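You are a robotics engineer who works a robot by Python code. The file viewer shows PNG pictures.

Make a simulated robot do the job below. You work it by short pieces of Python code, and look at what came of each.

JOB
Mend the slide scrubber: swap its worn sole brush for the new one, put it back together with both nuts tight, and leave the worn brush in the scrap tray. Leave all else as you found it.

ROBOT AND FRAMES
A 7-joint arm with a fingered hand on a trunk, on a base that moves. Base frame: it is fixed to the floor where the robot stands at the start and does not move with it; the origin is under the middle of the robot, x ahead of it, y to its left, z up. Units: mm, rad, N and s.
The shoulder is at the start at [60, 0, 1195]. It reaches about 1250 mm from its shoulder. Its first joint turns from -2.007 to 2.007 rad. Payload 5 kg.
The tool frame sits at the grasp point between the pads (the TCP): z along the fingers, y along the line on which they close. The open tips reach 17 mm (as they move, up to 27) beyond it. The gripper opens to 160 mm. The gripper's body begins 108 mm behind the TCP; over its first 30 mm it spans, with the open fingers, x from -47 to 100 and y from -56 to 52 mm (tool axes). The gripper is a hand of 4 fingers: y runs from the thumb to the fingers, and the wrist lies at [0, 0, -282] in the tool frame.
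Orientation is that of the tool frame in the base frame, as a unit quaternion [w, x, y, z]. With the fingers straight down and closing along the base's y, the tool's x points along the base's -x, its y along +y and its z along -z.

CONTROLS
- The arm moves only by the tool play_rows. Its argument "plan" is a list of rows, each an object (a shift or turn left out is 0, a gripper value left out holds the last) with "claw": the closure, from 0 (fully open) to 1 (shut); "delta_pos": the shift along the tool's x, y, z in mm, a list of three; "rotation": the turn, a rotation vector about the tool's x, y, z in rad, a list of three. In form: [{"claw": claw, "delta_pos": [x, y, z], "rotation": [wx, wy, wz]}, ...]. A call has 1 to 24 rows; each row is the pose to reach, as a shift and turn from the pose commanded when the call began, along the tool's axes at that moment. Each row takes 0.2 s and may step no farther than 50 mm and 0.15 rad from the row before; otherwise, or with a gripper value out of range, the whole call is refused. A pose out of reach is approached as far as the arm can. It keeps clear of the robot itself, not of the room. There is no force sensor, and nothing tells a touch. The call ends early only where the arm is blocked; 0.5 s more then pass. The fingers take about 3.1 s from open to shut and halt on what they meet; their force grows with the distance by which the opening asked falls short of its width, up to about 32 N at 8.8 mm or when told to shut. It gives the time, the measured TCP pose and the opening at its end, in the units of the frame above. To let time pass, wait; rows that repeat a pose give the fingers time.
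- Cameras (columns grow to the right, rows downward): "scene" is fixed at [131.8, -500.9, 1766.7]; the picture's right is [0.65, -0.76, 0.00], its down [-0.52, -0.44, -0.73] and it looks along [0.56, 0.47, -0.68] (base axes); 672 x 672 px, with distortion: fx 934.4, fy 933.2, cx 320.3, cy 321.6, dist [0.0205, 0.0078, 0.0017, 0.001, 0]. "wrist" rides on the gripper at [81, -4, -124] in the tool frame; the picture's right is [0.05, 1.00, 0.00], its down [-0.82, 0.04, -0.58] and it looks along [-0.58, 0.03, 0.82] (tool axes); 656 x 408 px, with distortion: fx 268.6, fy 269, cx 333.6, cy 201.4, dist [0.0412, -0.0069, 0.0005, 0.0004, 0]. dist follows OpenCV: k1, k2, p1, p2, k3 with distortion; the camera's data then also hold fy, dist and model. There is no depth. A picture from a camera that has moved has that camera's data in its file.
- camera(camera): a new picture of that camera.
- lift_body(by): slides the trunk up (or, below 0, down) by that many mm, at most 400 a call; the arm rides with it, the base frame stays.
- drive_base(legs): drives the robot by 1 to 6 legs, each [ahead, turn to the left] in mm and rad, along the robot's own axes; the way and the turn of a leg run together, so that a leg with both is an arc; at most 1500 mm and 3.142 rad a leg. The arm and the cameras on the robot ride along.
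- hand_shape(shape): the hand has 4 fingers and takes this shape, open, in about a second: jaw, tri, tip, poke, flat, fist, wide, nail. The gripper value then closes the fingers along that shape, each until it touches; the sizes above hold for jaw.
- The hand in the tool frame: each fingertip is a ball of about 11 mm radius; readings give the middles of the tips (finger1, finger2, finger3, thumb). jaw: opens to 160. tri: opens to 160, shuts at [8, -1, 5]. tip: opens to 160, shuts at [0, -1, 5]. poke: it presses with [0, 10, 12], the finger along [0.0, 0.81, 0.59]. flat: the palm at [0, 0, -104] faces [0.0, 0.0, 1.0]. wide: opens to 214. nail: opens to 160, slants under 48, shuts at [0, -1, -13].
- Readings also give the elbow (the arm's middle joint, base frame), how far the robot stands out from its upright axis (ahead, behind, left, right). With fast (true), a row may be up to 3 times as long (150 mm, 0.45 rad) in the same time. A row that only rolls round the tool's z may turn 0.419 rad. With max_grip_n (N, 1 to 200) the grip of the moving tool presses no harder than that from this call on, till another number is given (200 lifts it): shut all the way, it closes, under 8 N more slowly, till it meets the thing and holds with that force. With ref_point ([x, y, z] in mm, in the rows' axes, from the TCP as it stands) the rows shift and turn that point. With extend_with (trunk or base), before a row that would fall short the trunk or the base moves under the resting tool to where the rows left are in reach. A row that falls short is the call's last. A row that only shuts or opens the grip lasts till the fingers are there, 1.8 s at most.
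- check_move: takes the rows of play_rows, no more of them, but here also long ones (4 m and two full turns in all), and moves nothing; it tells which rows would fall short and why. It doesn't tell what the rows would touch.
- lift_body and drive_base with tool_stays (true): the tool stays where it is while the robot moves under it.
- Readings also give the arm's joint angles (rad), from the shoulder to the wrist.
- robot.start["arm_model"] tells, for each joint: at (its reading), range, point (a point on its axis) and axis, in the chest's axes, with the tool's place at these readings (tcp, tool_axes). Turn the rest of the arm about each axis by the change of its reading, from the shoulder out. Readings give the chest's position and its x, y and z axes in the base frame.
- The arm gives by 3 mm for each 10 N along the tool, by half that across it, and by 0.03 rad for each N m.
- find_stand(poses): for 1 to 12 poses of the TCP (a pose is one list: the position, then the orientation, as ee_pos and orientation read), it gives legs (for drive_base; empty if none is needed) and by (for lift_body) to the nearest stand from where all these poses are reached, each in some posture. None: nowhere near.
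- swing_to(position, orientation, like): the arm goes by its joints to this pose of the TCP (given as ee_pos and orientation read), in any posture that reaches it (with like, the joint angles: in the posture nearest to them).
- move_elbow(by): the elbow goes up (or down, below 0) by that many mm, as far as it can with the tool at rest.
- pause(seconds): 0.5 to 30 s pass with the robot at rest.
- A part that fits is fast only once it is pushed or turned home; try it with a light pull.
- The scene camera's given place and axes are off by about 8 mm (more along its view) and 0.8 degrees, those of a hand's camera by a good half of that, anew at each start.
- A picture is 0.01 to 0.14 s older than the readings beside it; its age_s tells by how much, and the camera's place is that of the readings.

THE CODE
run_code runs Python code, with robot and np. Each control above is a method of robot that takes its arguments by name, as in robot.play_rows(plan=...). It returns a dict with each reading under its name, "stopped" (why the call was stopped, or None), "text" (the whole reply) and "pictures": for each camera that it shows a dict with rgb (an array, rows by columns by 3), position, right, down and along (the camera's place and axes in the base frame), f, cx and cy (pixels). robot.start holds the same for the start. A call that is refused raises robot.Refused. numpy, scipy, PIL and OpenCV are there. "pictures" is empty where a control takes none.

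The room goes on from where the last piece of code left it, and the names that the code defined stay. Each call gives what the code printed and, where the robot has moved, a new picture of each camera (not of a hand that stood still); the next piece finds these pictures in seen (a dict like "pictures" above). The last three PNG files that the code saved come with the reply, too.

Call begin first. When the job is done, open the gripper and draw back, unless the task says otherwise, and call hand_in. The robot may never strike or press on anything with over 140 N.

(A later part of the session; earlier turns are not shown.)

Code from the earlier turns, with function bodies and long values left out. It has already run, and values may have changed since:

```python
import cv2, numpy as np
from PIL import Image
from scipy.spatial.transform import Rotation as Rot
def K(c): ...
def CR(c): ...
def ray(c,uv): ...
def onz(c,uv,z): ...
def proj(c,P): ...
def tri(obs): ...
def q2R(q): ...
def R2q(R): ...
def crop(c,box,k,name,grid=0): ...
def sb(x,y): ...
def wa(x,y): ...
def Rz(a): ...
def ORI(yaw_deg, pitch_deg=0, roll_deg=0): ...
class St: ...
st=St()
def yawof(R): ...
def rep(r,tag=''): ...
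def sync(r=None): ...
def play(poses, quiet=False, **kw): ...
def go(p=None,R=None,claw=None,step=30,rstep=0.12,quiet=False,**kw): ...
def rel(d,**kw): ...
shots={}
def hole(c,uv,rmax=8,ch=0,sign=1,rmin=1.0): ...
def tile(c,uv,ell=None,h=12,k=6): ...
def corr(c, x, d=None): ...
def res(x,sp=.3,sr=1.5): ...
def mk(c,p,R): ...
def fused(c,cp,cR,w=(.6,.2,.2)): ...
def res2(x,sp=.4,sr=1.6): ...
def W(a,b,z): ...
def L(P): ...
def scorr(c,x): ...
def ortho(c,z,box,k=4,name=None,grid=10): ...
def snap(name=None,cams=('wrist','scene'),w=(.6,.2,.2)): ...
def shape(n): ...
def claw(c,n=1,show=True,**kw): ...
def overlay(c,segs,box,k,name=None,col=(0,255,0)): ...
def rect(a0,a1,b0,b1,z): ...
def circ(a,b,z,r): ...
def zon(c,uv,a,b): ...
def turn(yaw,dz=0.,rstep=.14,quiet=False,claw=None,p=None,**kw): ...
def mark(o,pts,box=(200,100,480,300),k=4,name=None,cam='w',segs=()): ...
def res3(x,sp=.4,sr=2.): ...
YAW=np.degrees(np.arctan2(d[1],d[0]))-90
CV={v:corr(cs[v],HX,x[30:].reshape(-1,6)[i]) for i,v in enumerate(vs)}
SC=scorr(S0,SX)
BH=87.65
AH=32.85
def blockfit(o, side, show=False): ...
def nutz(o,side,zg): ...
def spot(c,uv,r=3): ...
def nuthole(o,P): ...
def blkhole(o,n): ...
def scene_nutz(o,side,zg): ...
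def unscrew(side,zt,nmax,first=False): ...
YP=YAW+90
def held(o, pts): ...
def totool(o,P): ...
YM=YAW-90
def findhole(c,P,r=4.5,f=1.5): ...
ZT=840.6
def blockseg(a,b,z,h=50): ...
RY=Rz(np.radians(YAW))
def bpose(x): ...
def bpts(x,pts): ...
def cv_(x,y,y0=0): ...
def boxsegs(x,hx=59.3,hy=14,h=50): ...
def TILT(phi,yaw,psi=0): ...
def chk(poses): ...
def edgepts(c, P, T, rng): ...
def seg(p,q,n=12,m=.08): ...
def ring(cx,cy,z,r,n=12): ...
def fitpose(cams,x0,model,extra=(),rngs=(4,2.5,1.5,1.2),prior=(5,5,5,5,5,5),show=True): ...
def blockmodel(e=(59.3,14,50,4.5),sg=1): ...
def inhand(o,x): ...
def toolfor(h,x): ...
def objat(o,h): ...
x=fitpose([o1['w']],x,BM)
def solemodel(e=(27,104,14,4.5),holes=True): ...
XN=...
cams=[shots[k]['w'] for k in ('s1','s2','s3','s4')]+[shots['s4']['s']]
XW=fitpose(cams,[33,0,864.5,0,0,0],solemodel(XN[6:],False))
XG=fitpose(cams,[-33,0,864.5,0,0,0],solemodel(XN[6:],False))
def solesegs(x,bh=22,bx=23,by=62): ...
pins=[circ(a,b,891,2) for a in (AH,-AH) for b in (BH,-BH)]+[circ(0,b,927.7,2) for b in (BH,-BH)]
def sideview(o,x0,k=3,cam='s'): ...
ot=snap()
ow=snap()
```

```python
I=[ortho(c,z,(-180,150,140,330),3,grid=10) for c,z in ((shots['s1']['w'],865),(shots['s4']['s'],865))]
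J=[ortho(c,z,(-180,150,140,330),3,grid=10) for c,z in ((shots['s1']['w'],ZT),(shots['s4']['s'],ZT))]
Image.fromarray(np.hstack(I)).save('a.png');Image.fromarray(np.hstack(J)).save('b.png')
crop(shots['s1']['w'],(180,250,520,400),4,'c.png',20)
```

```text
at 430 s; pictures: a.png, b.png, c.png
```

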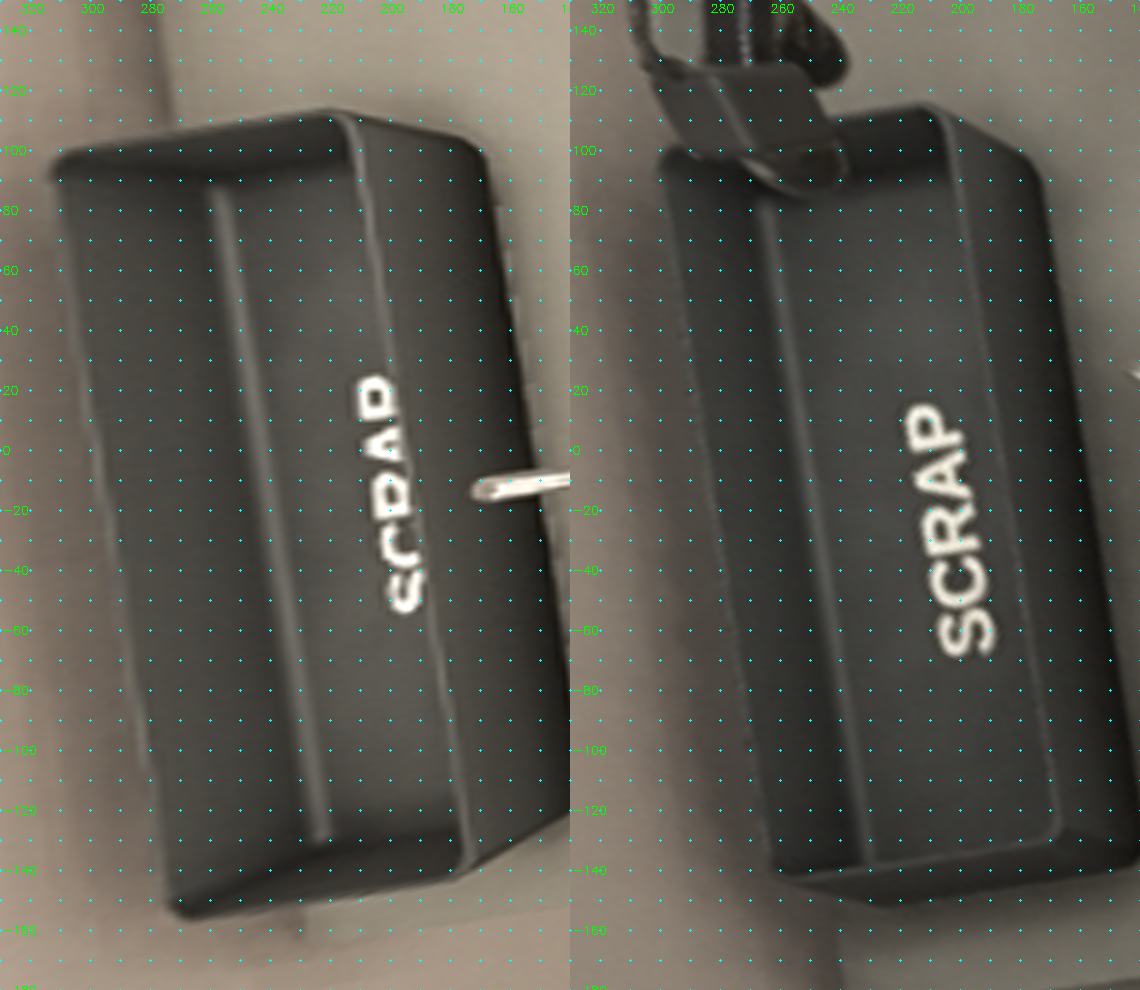

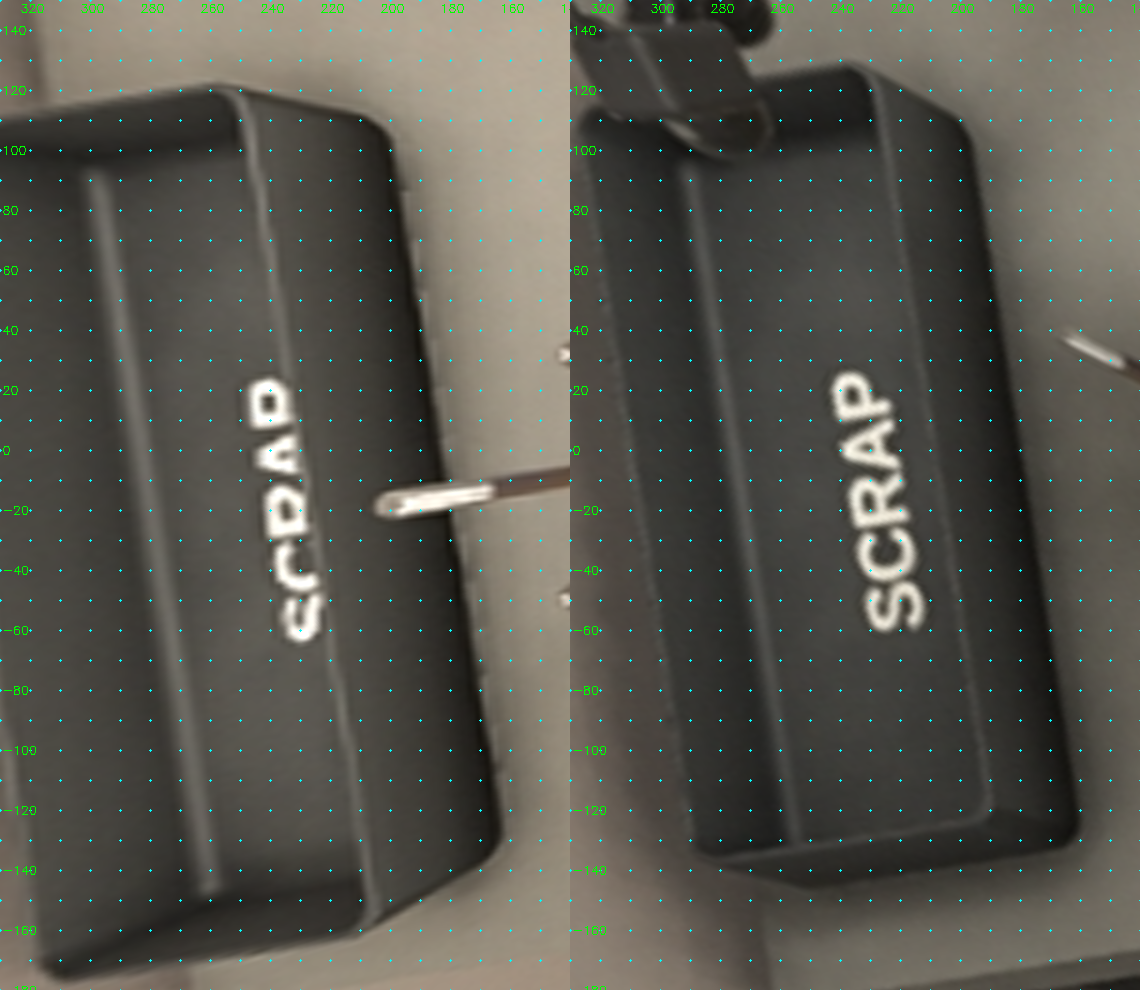

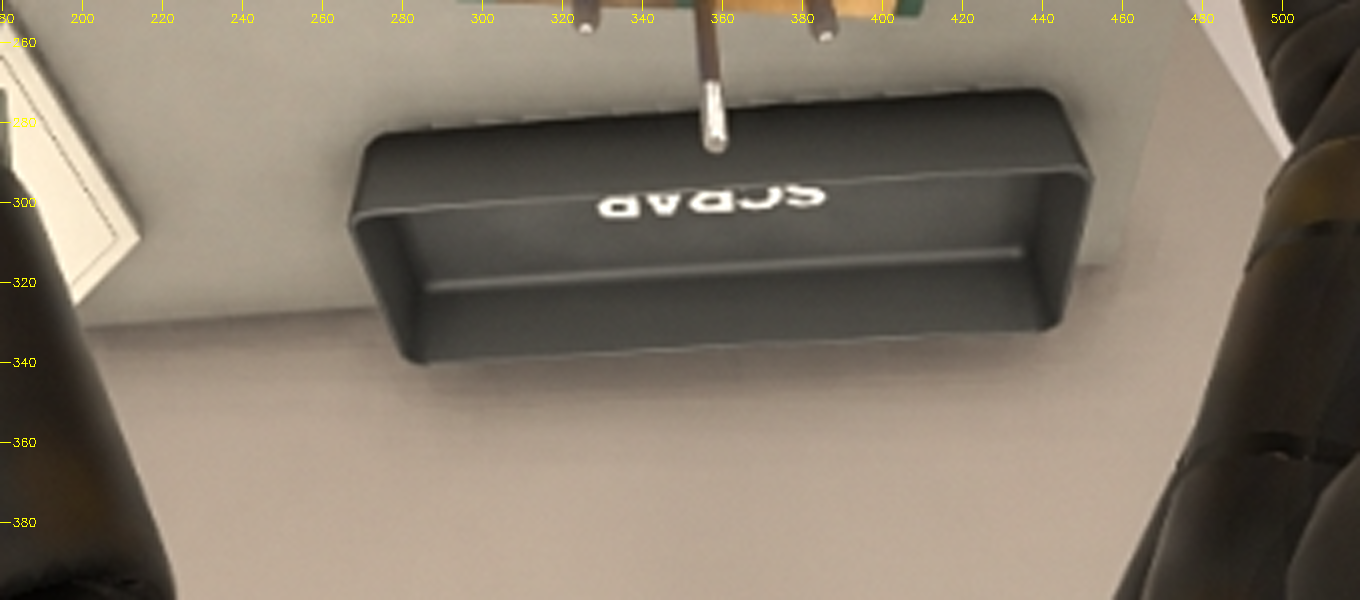

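```python
shape('tri');claw(.17,2)
turn(YP+8,p=W(-20,60,1000),quiet=True)
go(W(-20,185,1000),quiet=True);t1=snap('t1')
go(W(-20,150,945),quiet=True);t2=snap('t2')
Image.fromarray(np.hstack([ortho(c,880,(-180,150,140,330),3) for c in (t1['w'],t2['w'],SC)])).save('a.png')
Image.fromarray(np.hstack([ortho(c,845,(-180,150,140,330),3) for c in (t1['w'],t2['w'],SC)])).save('b.png')
Image.fromarray(np.vstack([t1['w']['rgb'],t2['w']['rgb']])).save('c.png')
```

```text
tri 159.3 [[30.4, 92.1, 6.0], [-0.1, 90.9, 6.9], [-29.9, 125.4, -14.9], [0.2, -94.4, 3.4]]
claw 0.170 t 433.0 w 131.5 [[29.4, 76.6, 7.0], [-0.2, 76.7, 7.0], [-29.9, 125.4, -14.9], [0.9, -79.1, 5.6]]
at 442 s; pictures: scene, wrist, a.png, b.png, c.png
```

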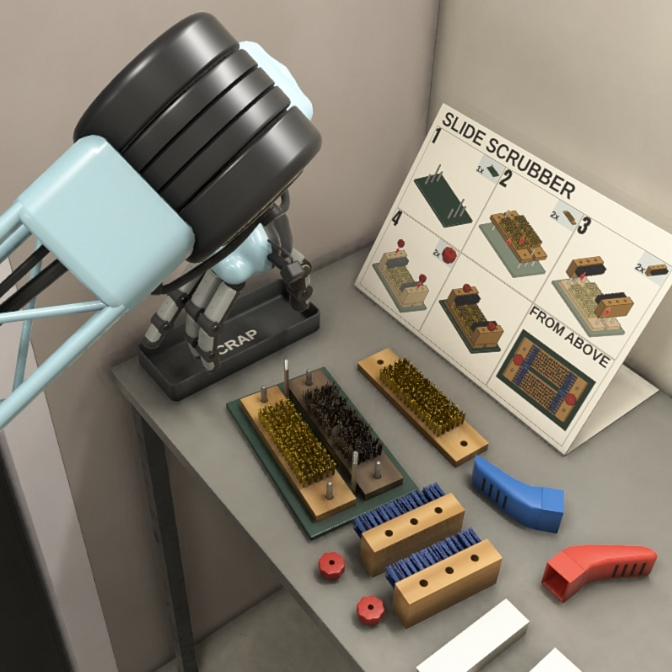

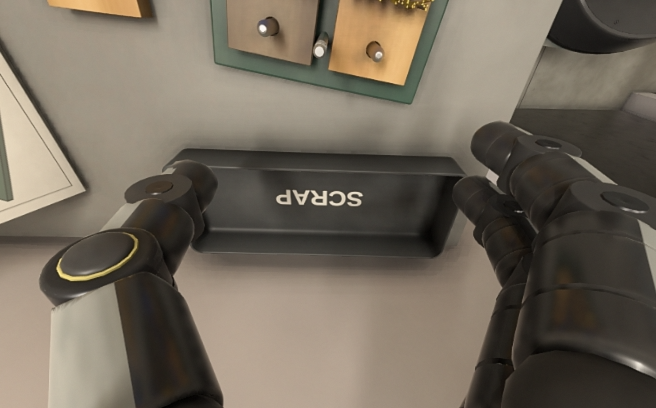

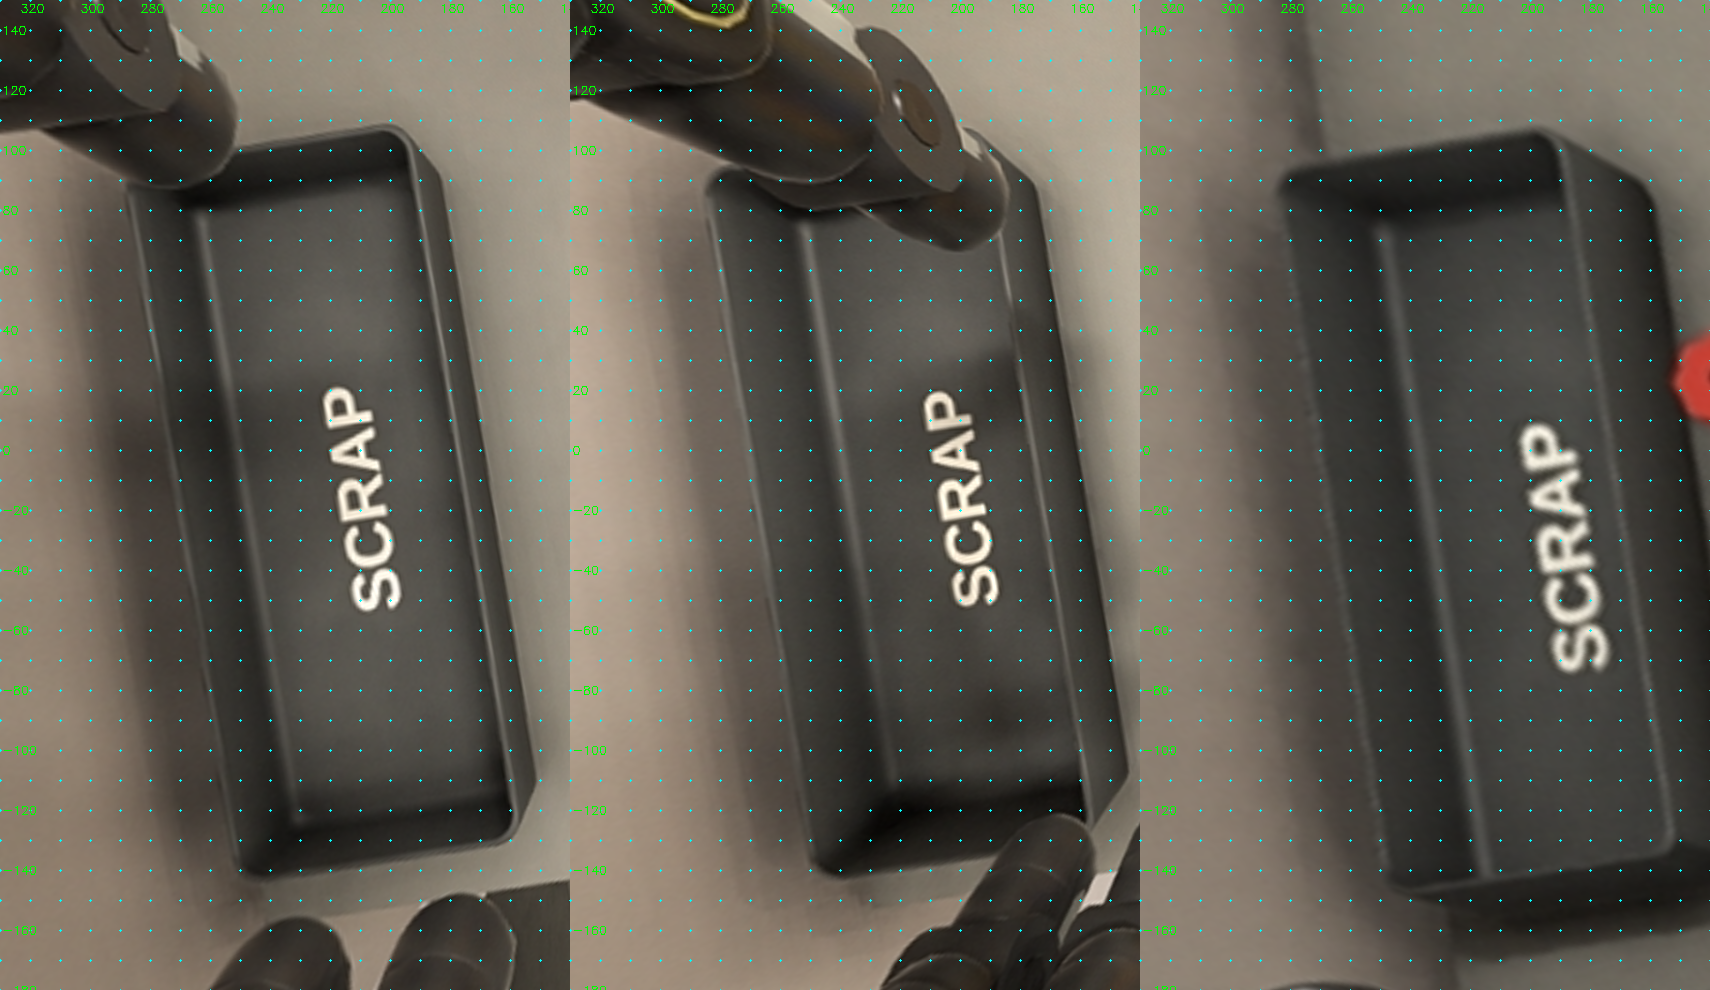

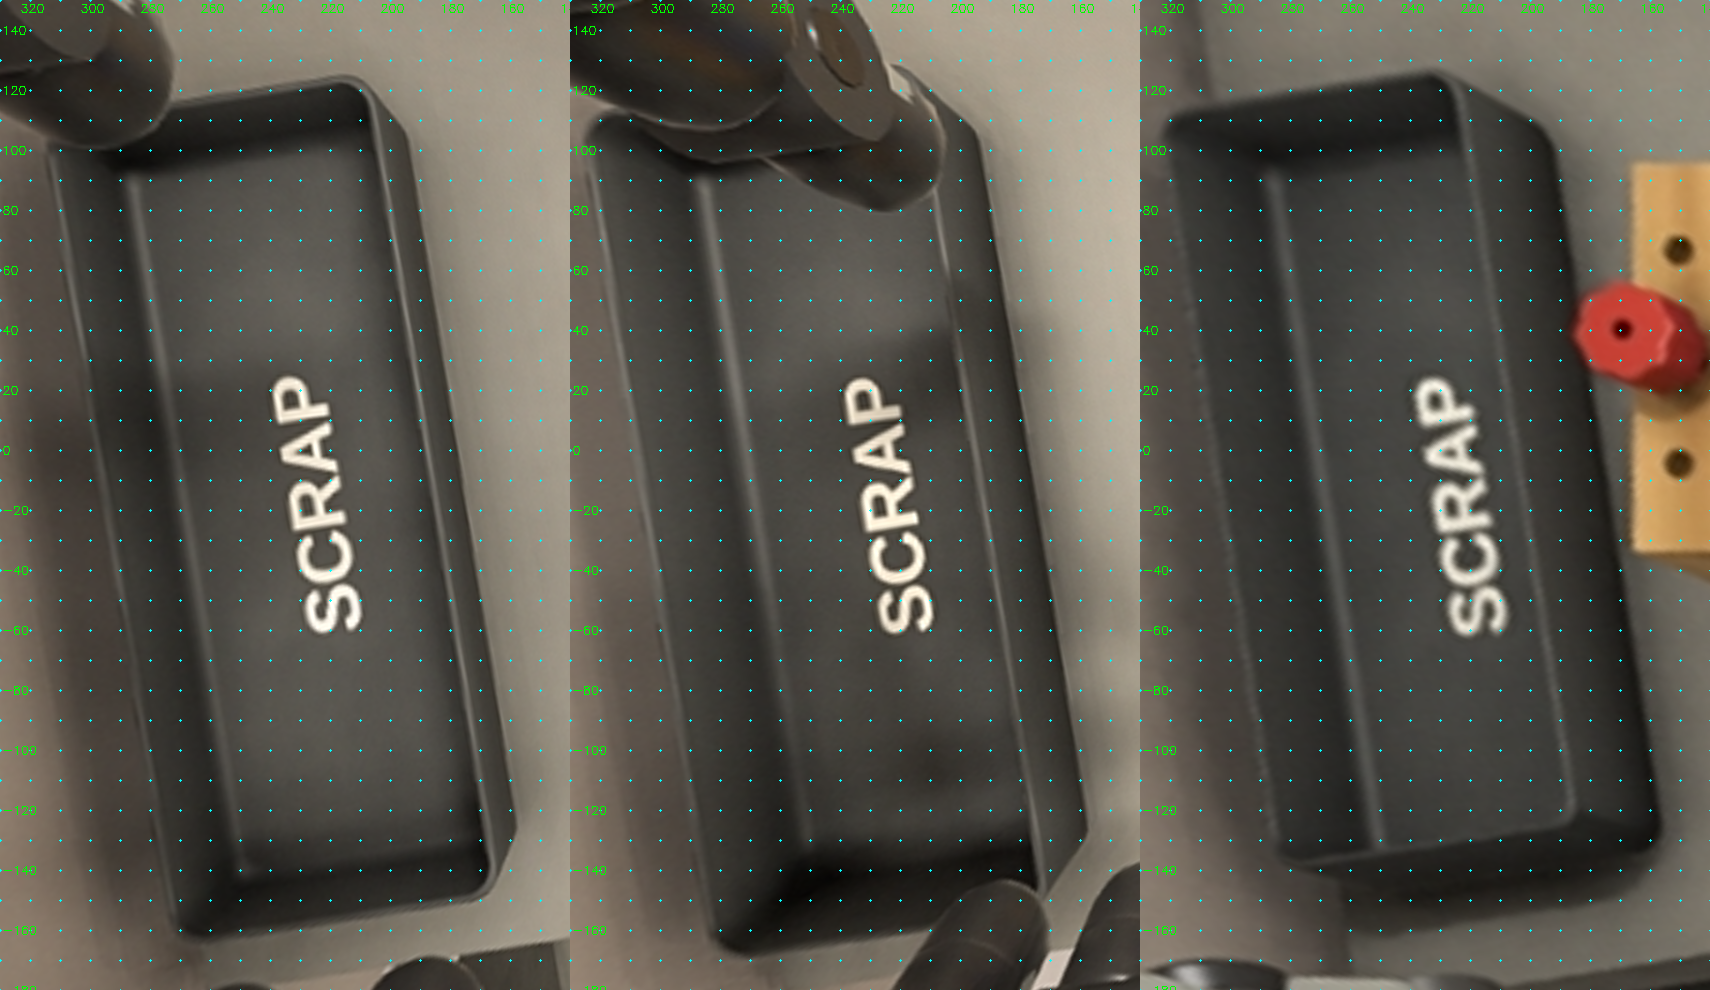

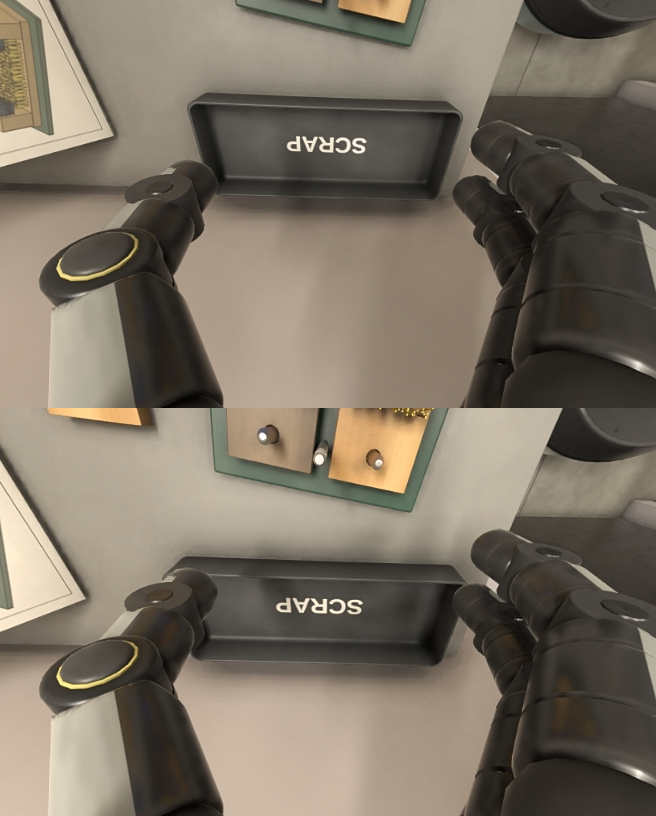

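```python
go(W(-20,100,1000),quiet=True)
turn(YAW,p=W(49,0,990),quiet=True)
claw(.1,1,show=False);claw(.19,2)
go(W(49,0,940),quiet=True)
go(W(49,0,912),step=5);o0=snap()
XW=np.array([33.,0,864.6,0,0,0]);XG=np.array([-33.,0,864.6,0,0,0])
go(W(49,0,897),step=2.5);o1=snap()
Image.fromarray(np.vstack([mark(o,[],(100,60,580,260),3,segs=solesegs(XW)+pins) for o in (o0,o1)])).save('a.png')
crop(o1['s'],(230,330,440,520),6,'b.png')
```

```text
claw 0.190 t 448.0 w 126.4 [[29.7, 74.3, 5.7], [0.7, 73.9, 6.3], [-29.9, 125.4, -14.9], [0.6, -77.6, 3.7]]
 t 450.7 p [776.4 -30.3 912.4] err [0.24 0.16 0.4 ] rerr(mrad) [ 2.  -0.4 -0.7] yaw -21.7 w 126.3 
 t 452.3 p [776.6 -30.6 898.3] err [ 0.44 -0.14  1.3 ] rerr(mrad) [ 2.  -0.4 -0.7] yaw -21.7 w 126.3
at 452 s; pictures: scene, wrist, a.png, b.png
```

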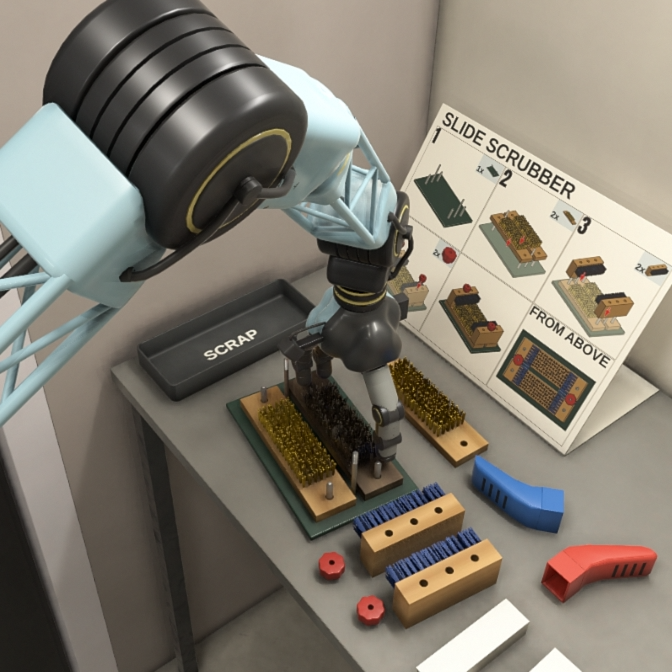

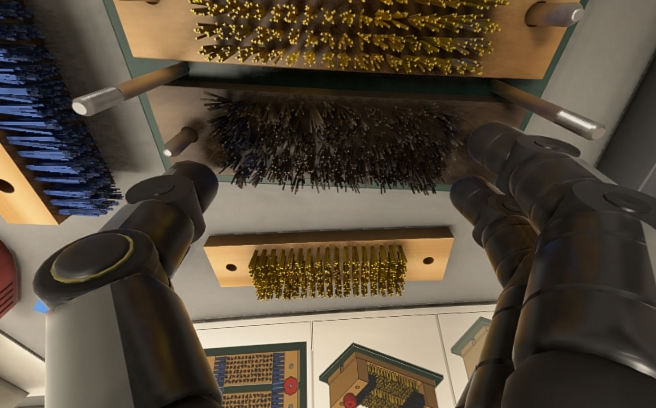

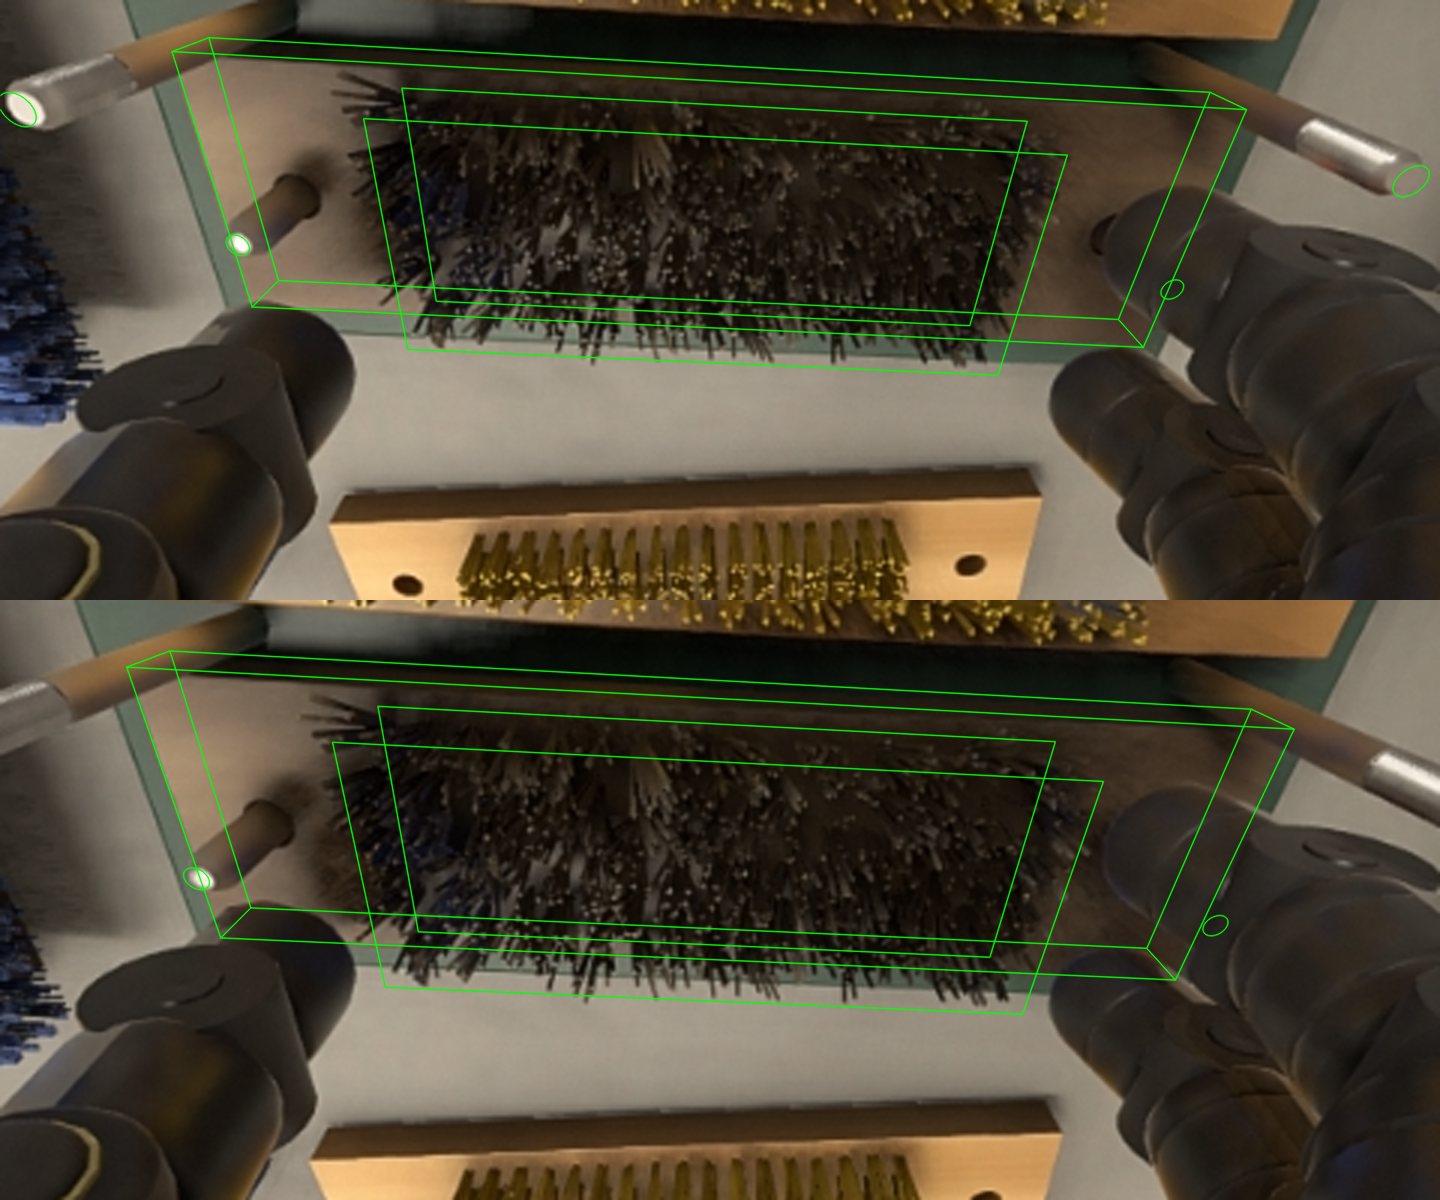

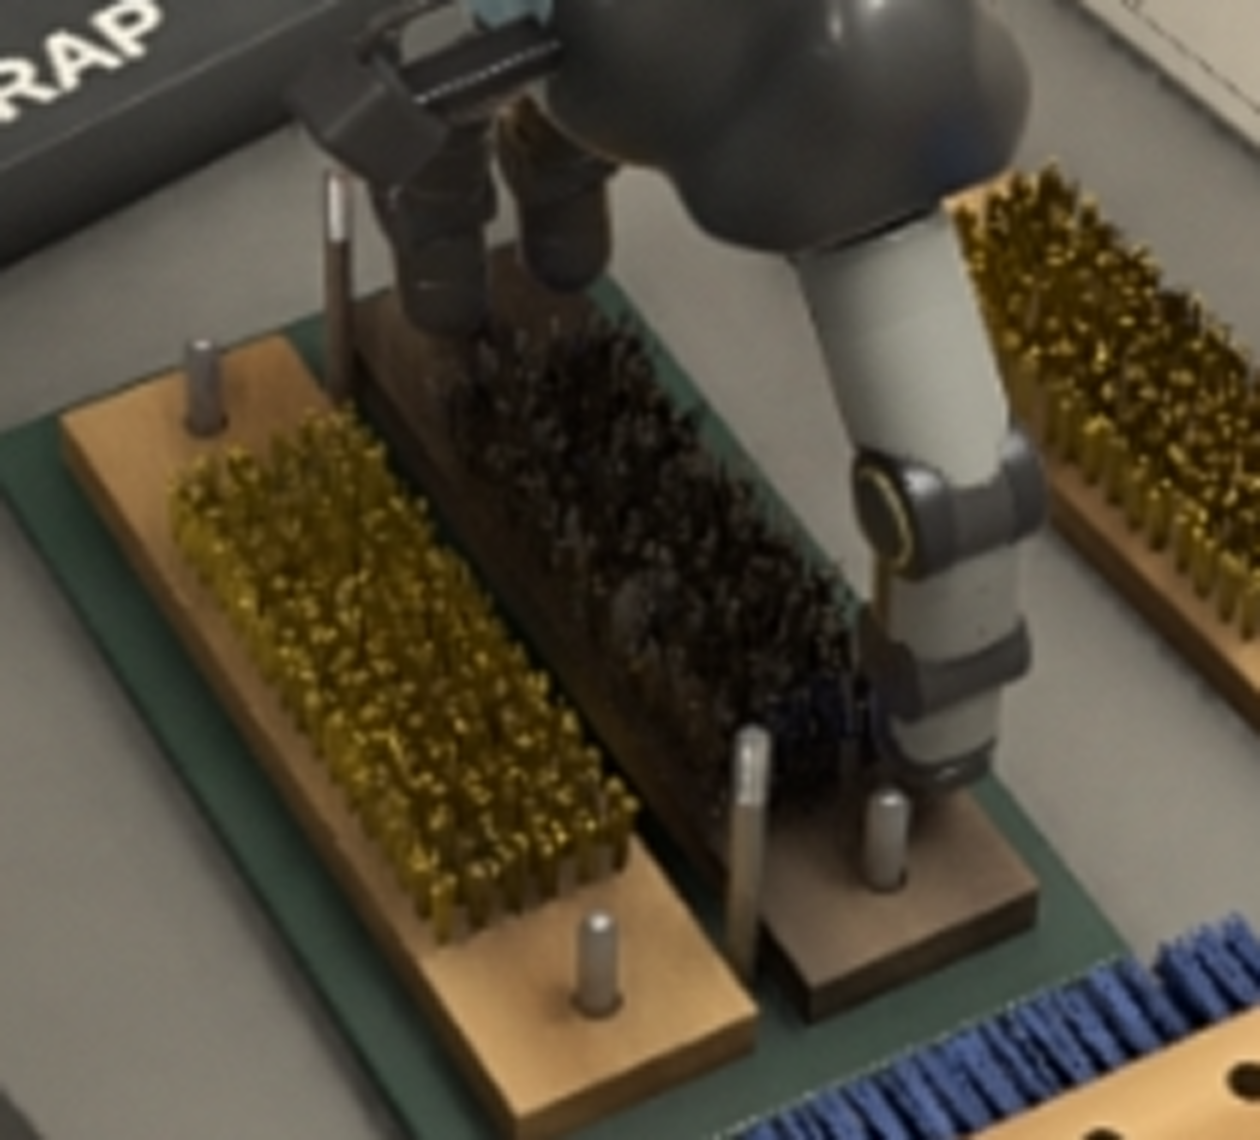

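```python
go(W(49,0,882.5),step=2);o0=snap();print(st.last['fingertips'])
claw(.3,3,max_grip_n=20);o1=snap()
Image.fromarray(np.vstack([mark(o,[],(100,60,580,260),3,segs=solesegs(XW)+pins) for o in (o0,o1)])).save('a.png')
```

```text
t 454.3 p [776.8 -31.2 881.5] err [ 0.64 -0.74 -1.  ] rerr(mrad) [ 2.  -0.4 -2.7] yaw -21.8 w 126.3 
[[30.7, 74.6, 7.1], [0.0, 75.7, 5.9], [-29.9, 125.4, -14.9], [-0.1, -77.8, 3.7]]
claw 0.300 t 455.8 w 121.7 [[29.9, 71.3, 5.8], [-0.3, 71.5, 5.7], [-30.2, 104.5, -1.3], [-0.6, -74.0, 3.5]]
at 456 s; pictures: scene, wrist, a.png
```

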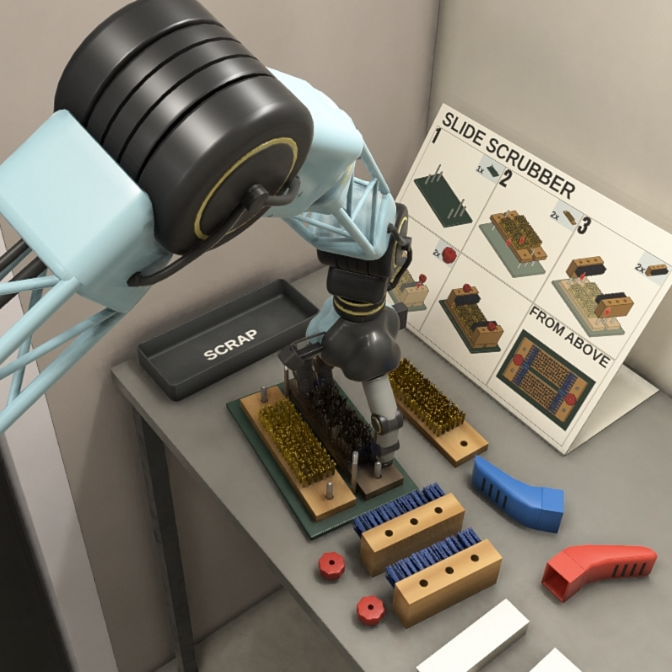

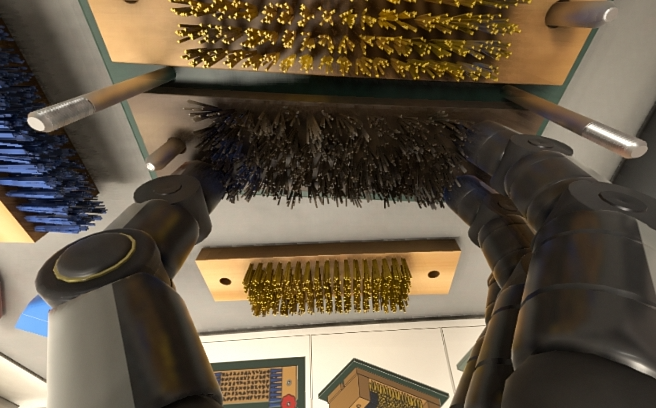

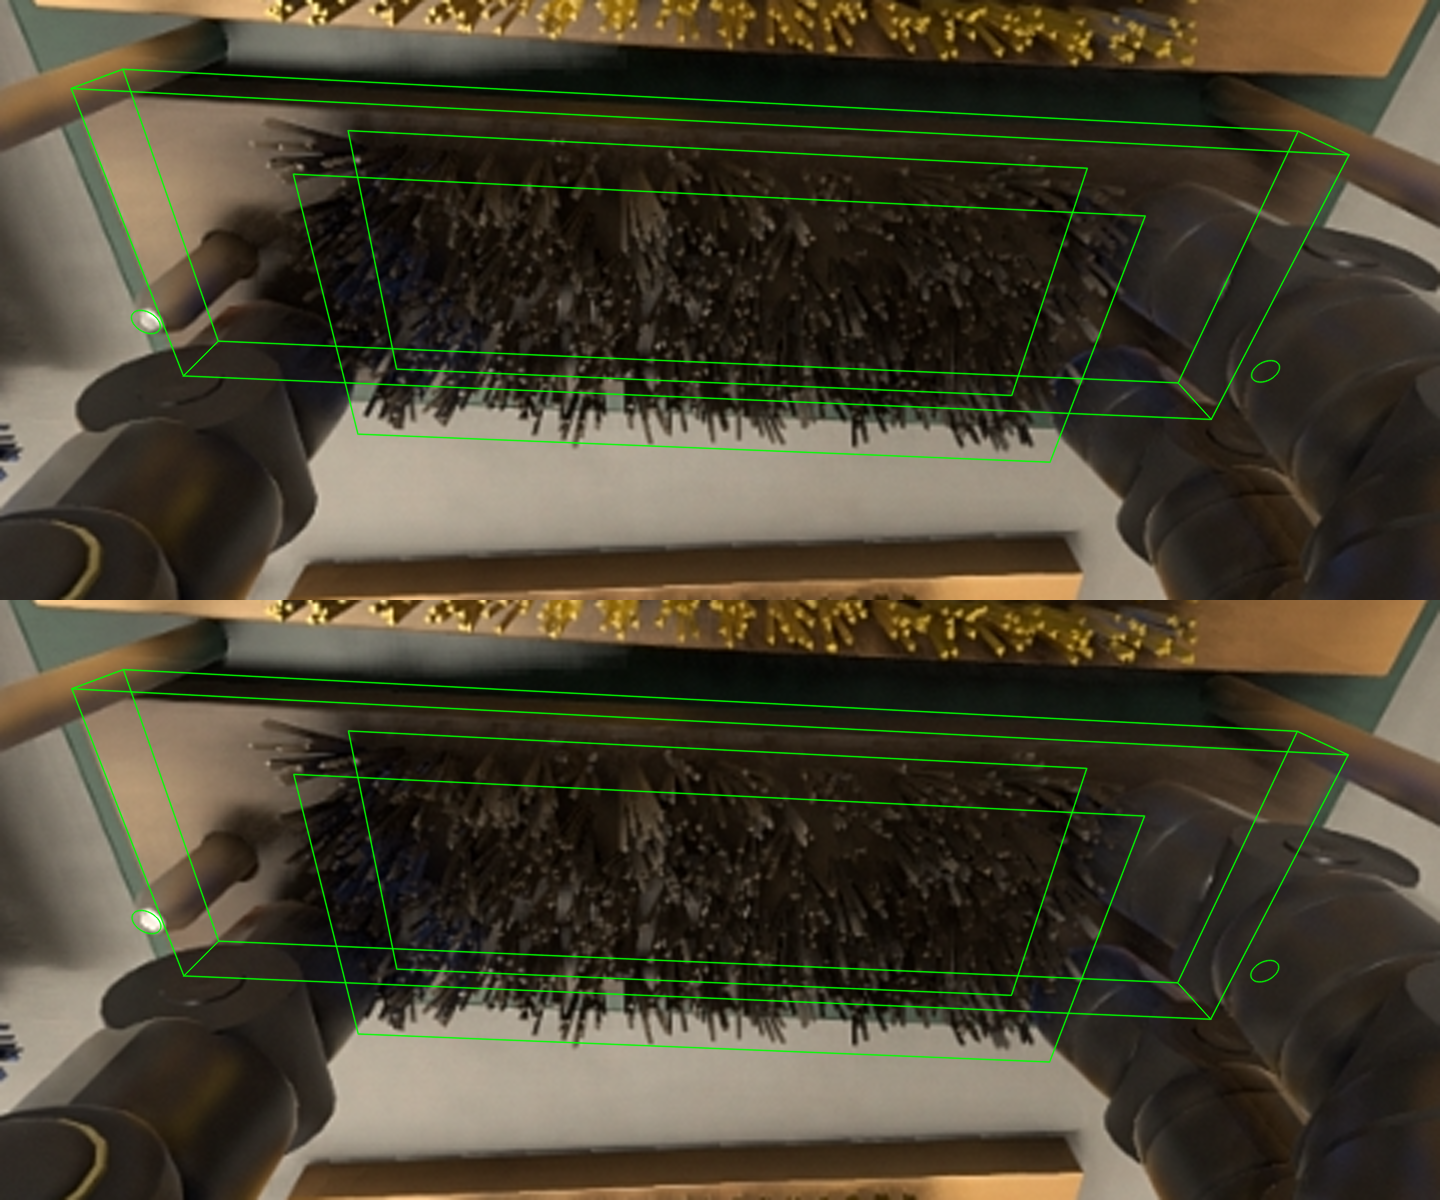

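```python
rel([0,0,10],step=1.5);o0=snap();print(st.last['fingertips'])
mark(o0,[],(100,60,580,260),3,'a.png',segs=solesegs(XW+[0,0,10,0,0,0])+pins)
mark(o0,[],(230,330,440,520),6,'b.png',cam='s',segs=boxsegs(XW+[0,0,10,0,0,0],26.7,104.2,14))
```

```text
t 457.7 p [776.4 -30.8 891.2] err [ 0.24 -0.34 -1.3 ] rerr(mrad) [ 2.  -0.4 -2.7] yaw -21.8 w 124.2 
[[29.9, 71.3, 5.8], [-0.3, 71.5, 5.7], [-30.4, 98.3, 4.2], [-0.6, -74.0, 3.5]]
at 458 s; pictures: scene, wrist, a.png, b.png
```

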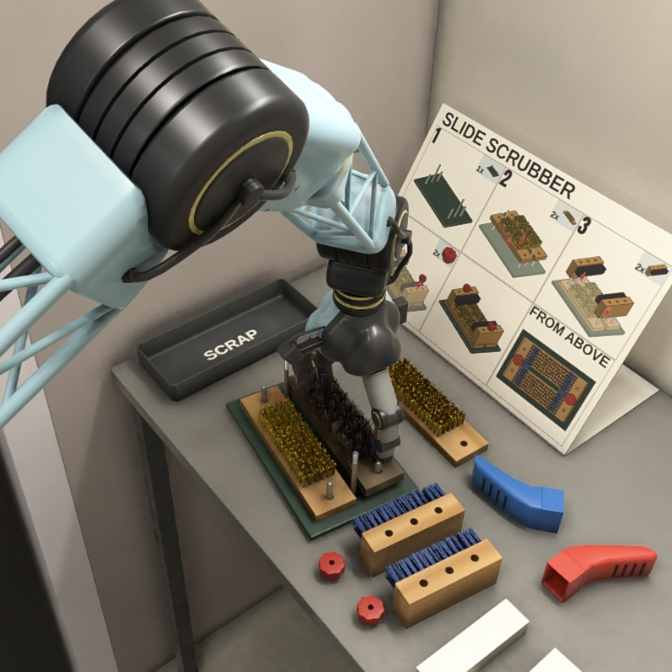

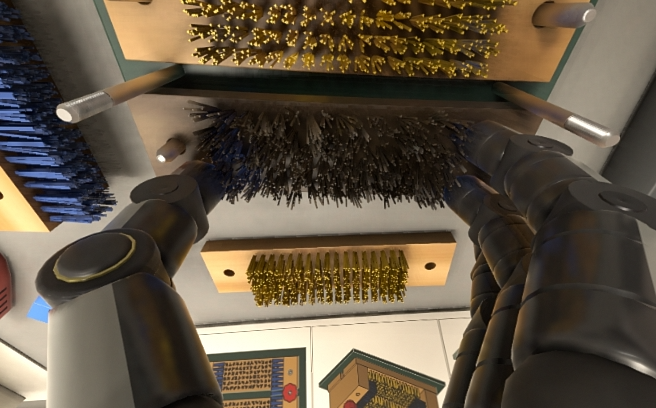

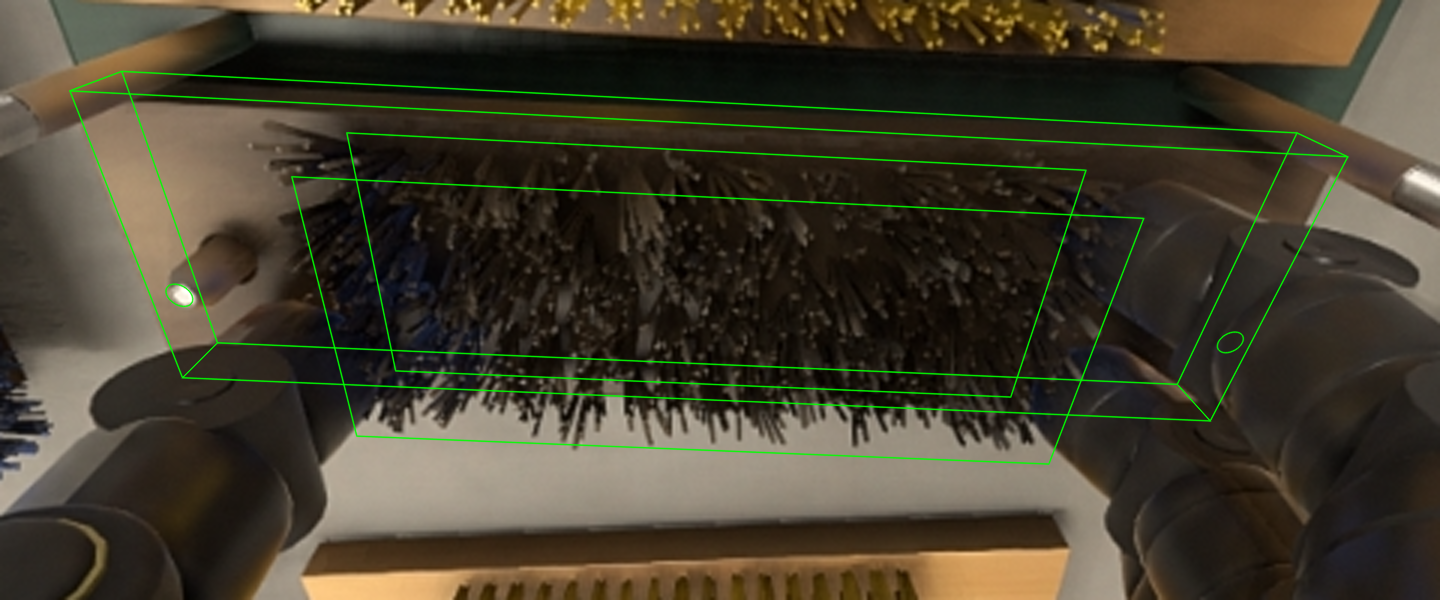

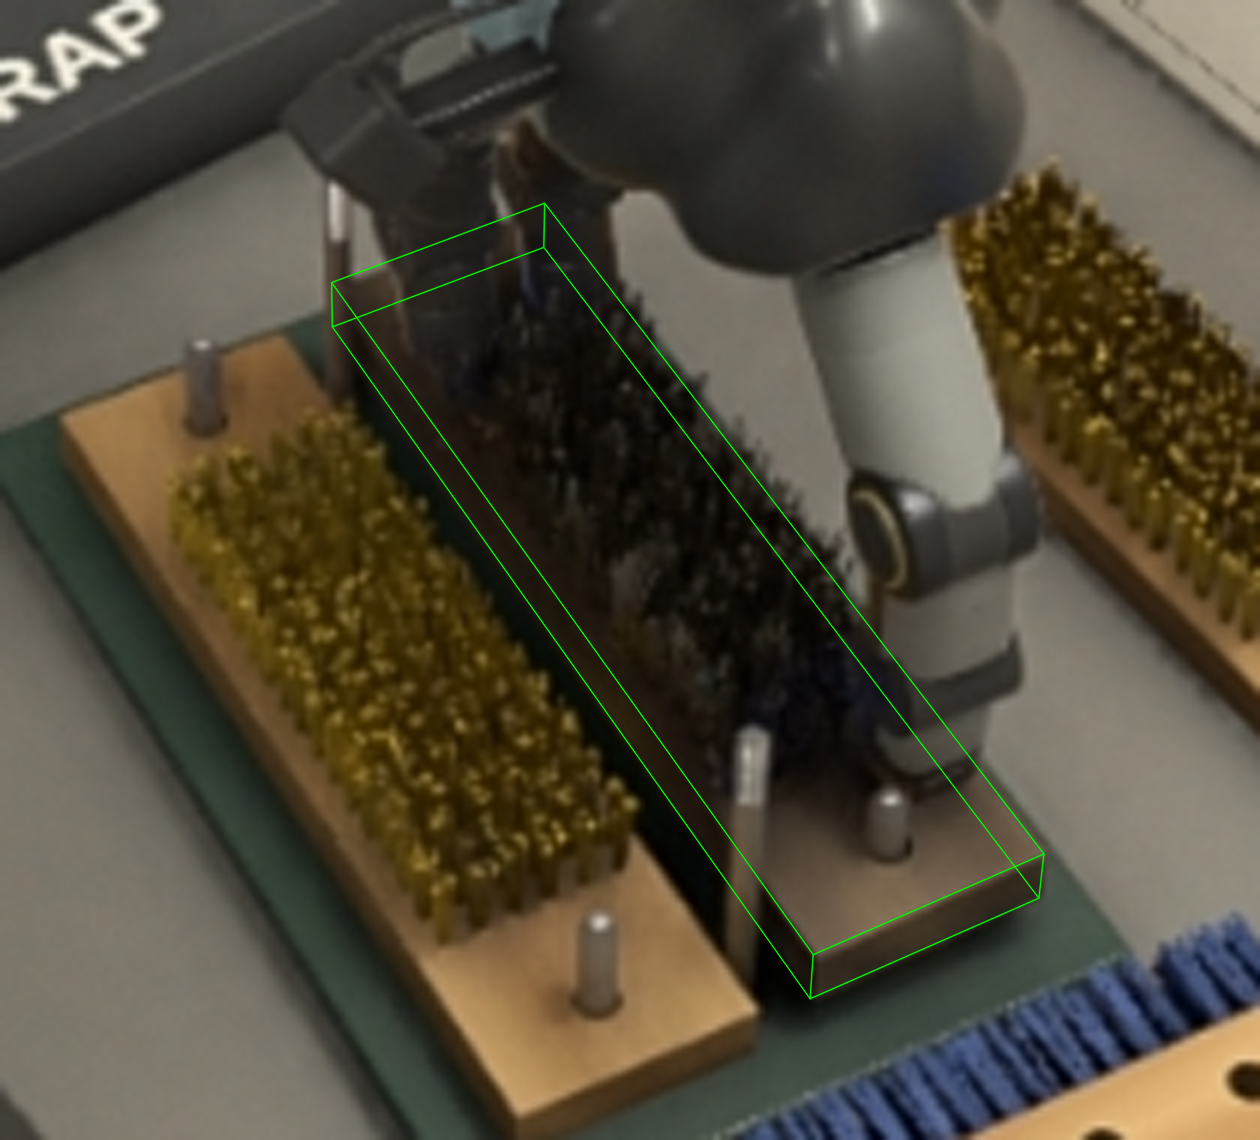

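```python
rel([0,0,38],step=2.5,quiet=True);o0=snap('W_up');print(st.last['fingertips'])
xw=XW+[0,0,48,0,0,0]
hW=inhand(o0,xw);print(hW[0])
go(W(53,0,990),step=8,quiet=True)
mark(o0,[],(100,60,580,260),3,'a.png',segs=solesegs(xw)+pins)
mark(o0,[],(230,300,440,520),5,'b.png',cam='s',segs=boxsegs(xw,26.7,104.2,14))
TA=8.7
ut=np.array([np.cos(np.radians(TA)),np.sin(np.radians(TA))]);vt=np.array([-ut[1],ut[0]])
TC=np.array([-18,224.])+5*ut-9*vt
def trayx(z,lean=10,c=TC):
    R=Rot.from_euler('z',TA,degrees=True)*Rot.from_euler('x',lean,degrees=True)*Rot.from_euler('z',90,degrees=True)
    return np.r_[c,z,R.as_euler('xyz',degrees=True)]
p,R=toolfor(hW,trayx(930));print(L(p),RY.T@R)
chk([(W(0,100,990),ORI(YP+TA)),(p,R),toolfor(hW,trayx(863))])
turn(YP+TA,p=W(-10,120,990))
```

```text
[[29.9, 71.3, 5.8], [-0.3, 71.5, 5.7], [-30.4, 98.3, 4.2], [-0.6, -74.0, 3.5]]
[16.37  0.2  17.62]
[-13.44 228.79 950.2 ] [[ 0.15 -0.99 -0.03]
 [-0.97 -0.15  0.17]
 [-0.17  0.   -0.98]]
every row is in reach
fingertips at the last pose, as now bent (base frame): [[727.0, 194.0, 873.0], [733.0, 222.0, 878.0], [713.0, 257.0, 885.0], [874.0, 190.0, 880.0]]
 t 466.3 p [766.  102.9 989.3] err [ 0.44  0.07 -0.7 ] rerr(mrad) [ 1.6  1.2 -2.4] yaw 76.9 w 124.2 
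   q [0.464, 0.908, 0.937, 1.646, -0.831, 1.033, -2.168] [-0.3, 71.5, 5.7] [-0.6, -74.0, 3.5]
at 466 s; pictures: scene, wrist, a.png, b.png
```

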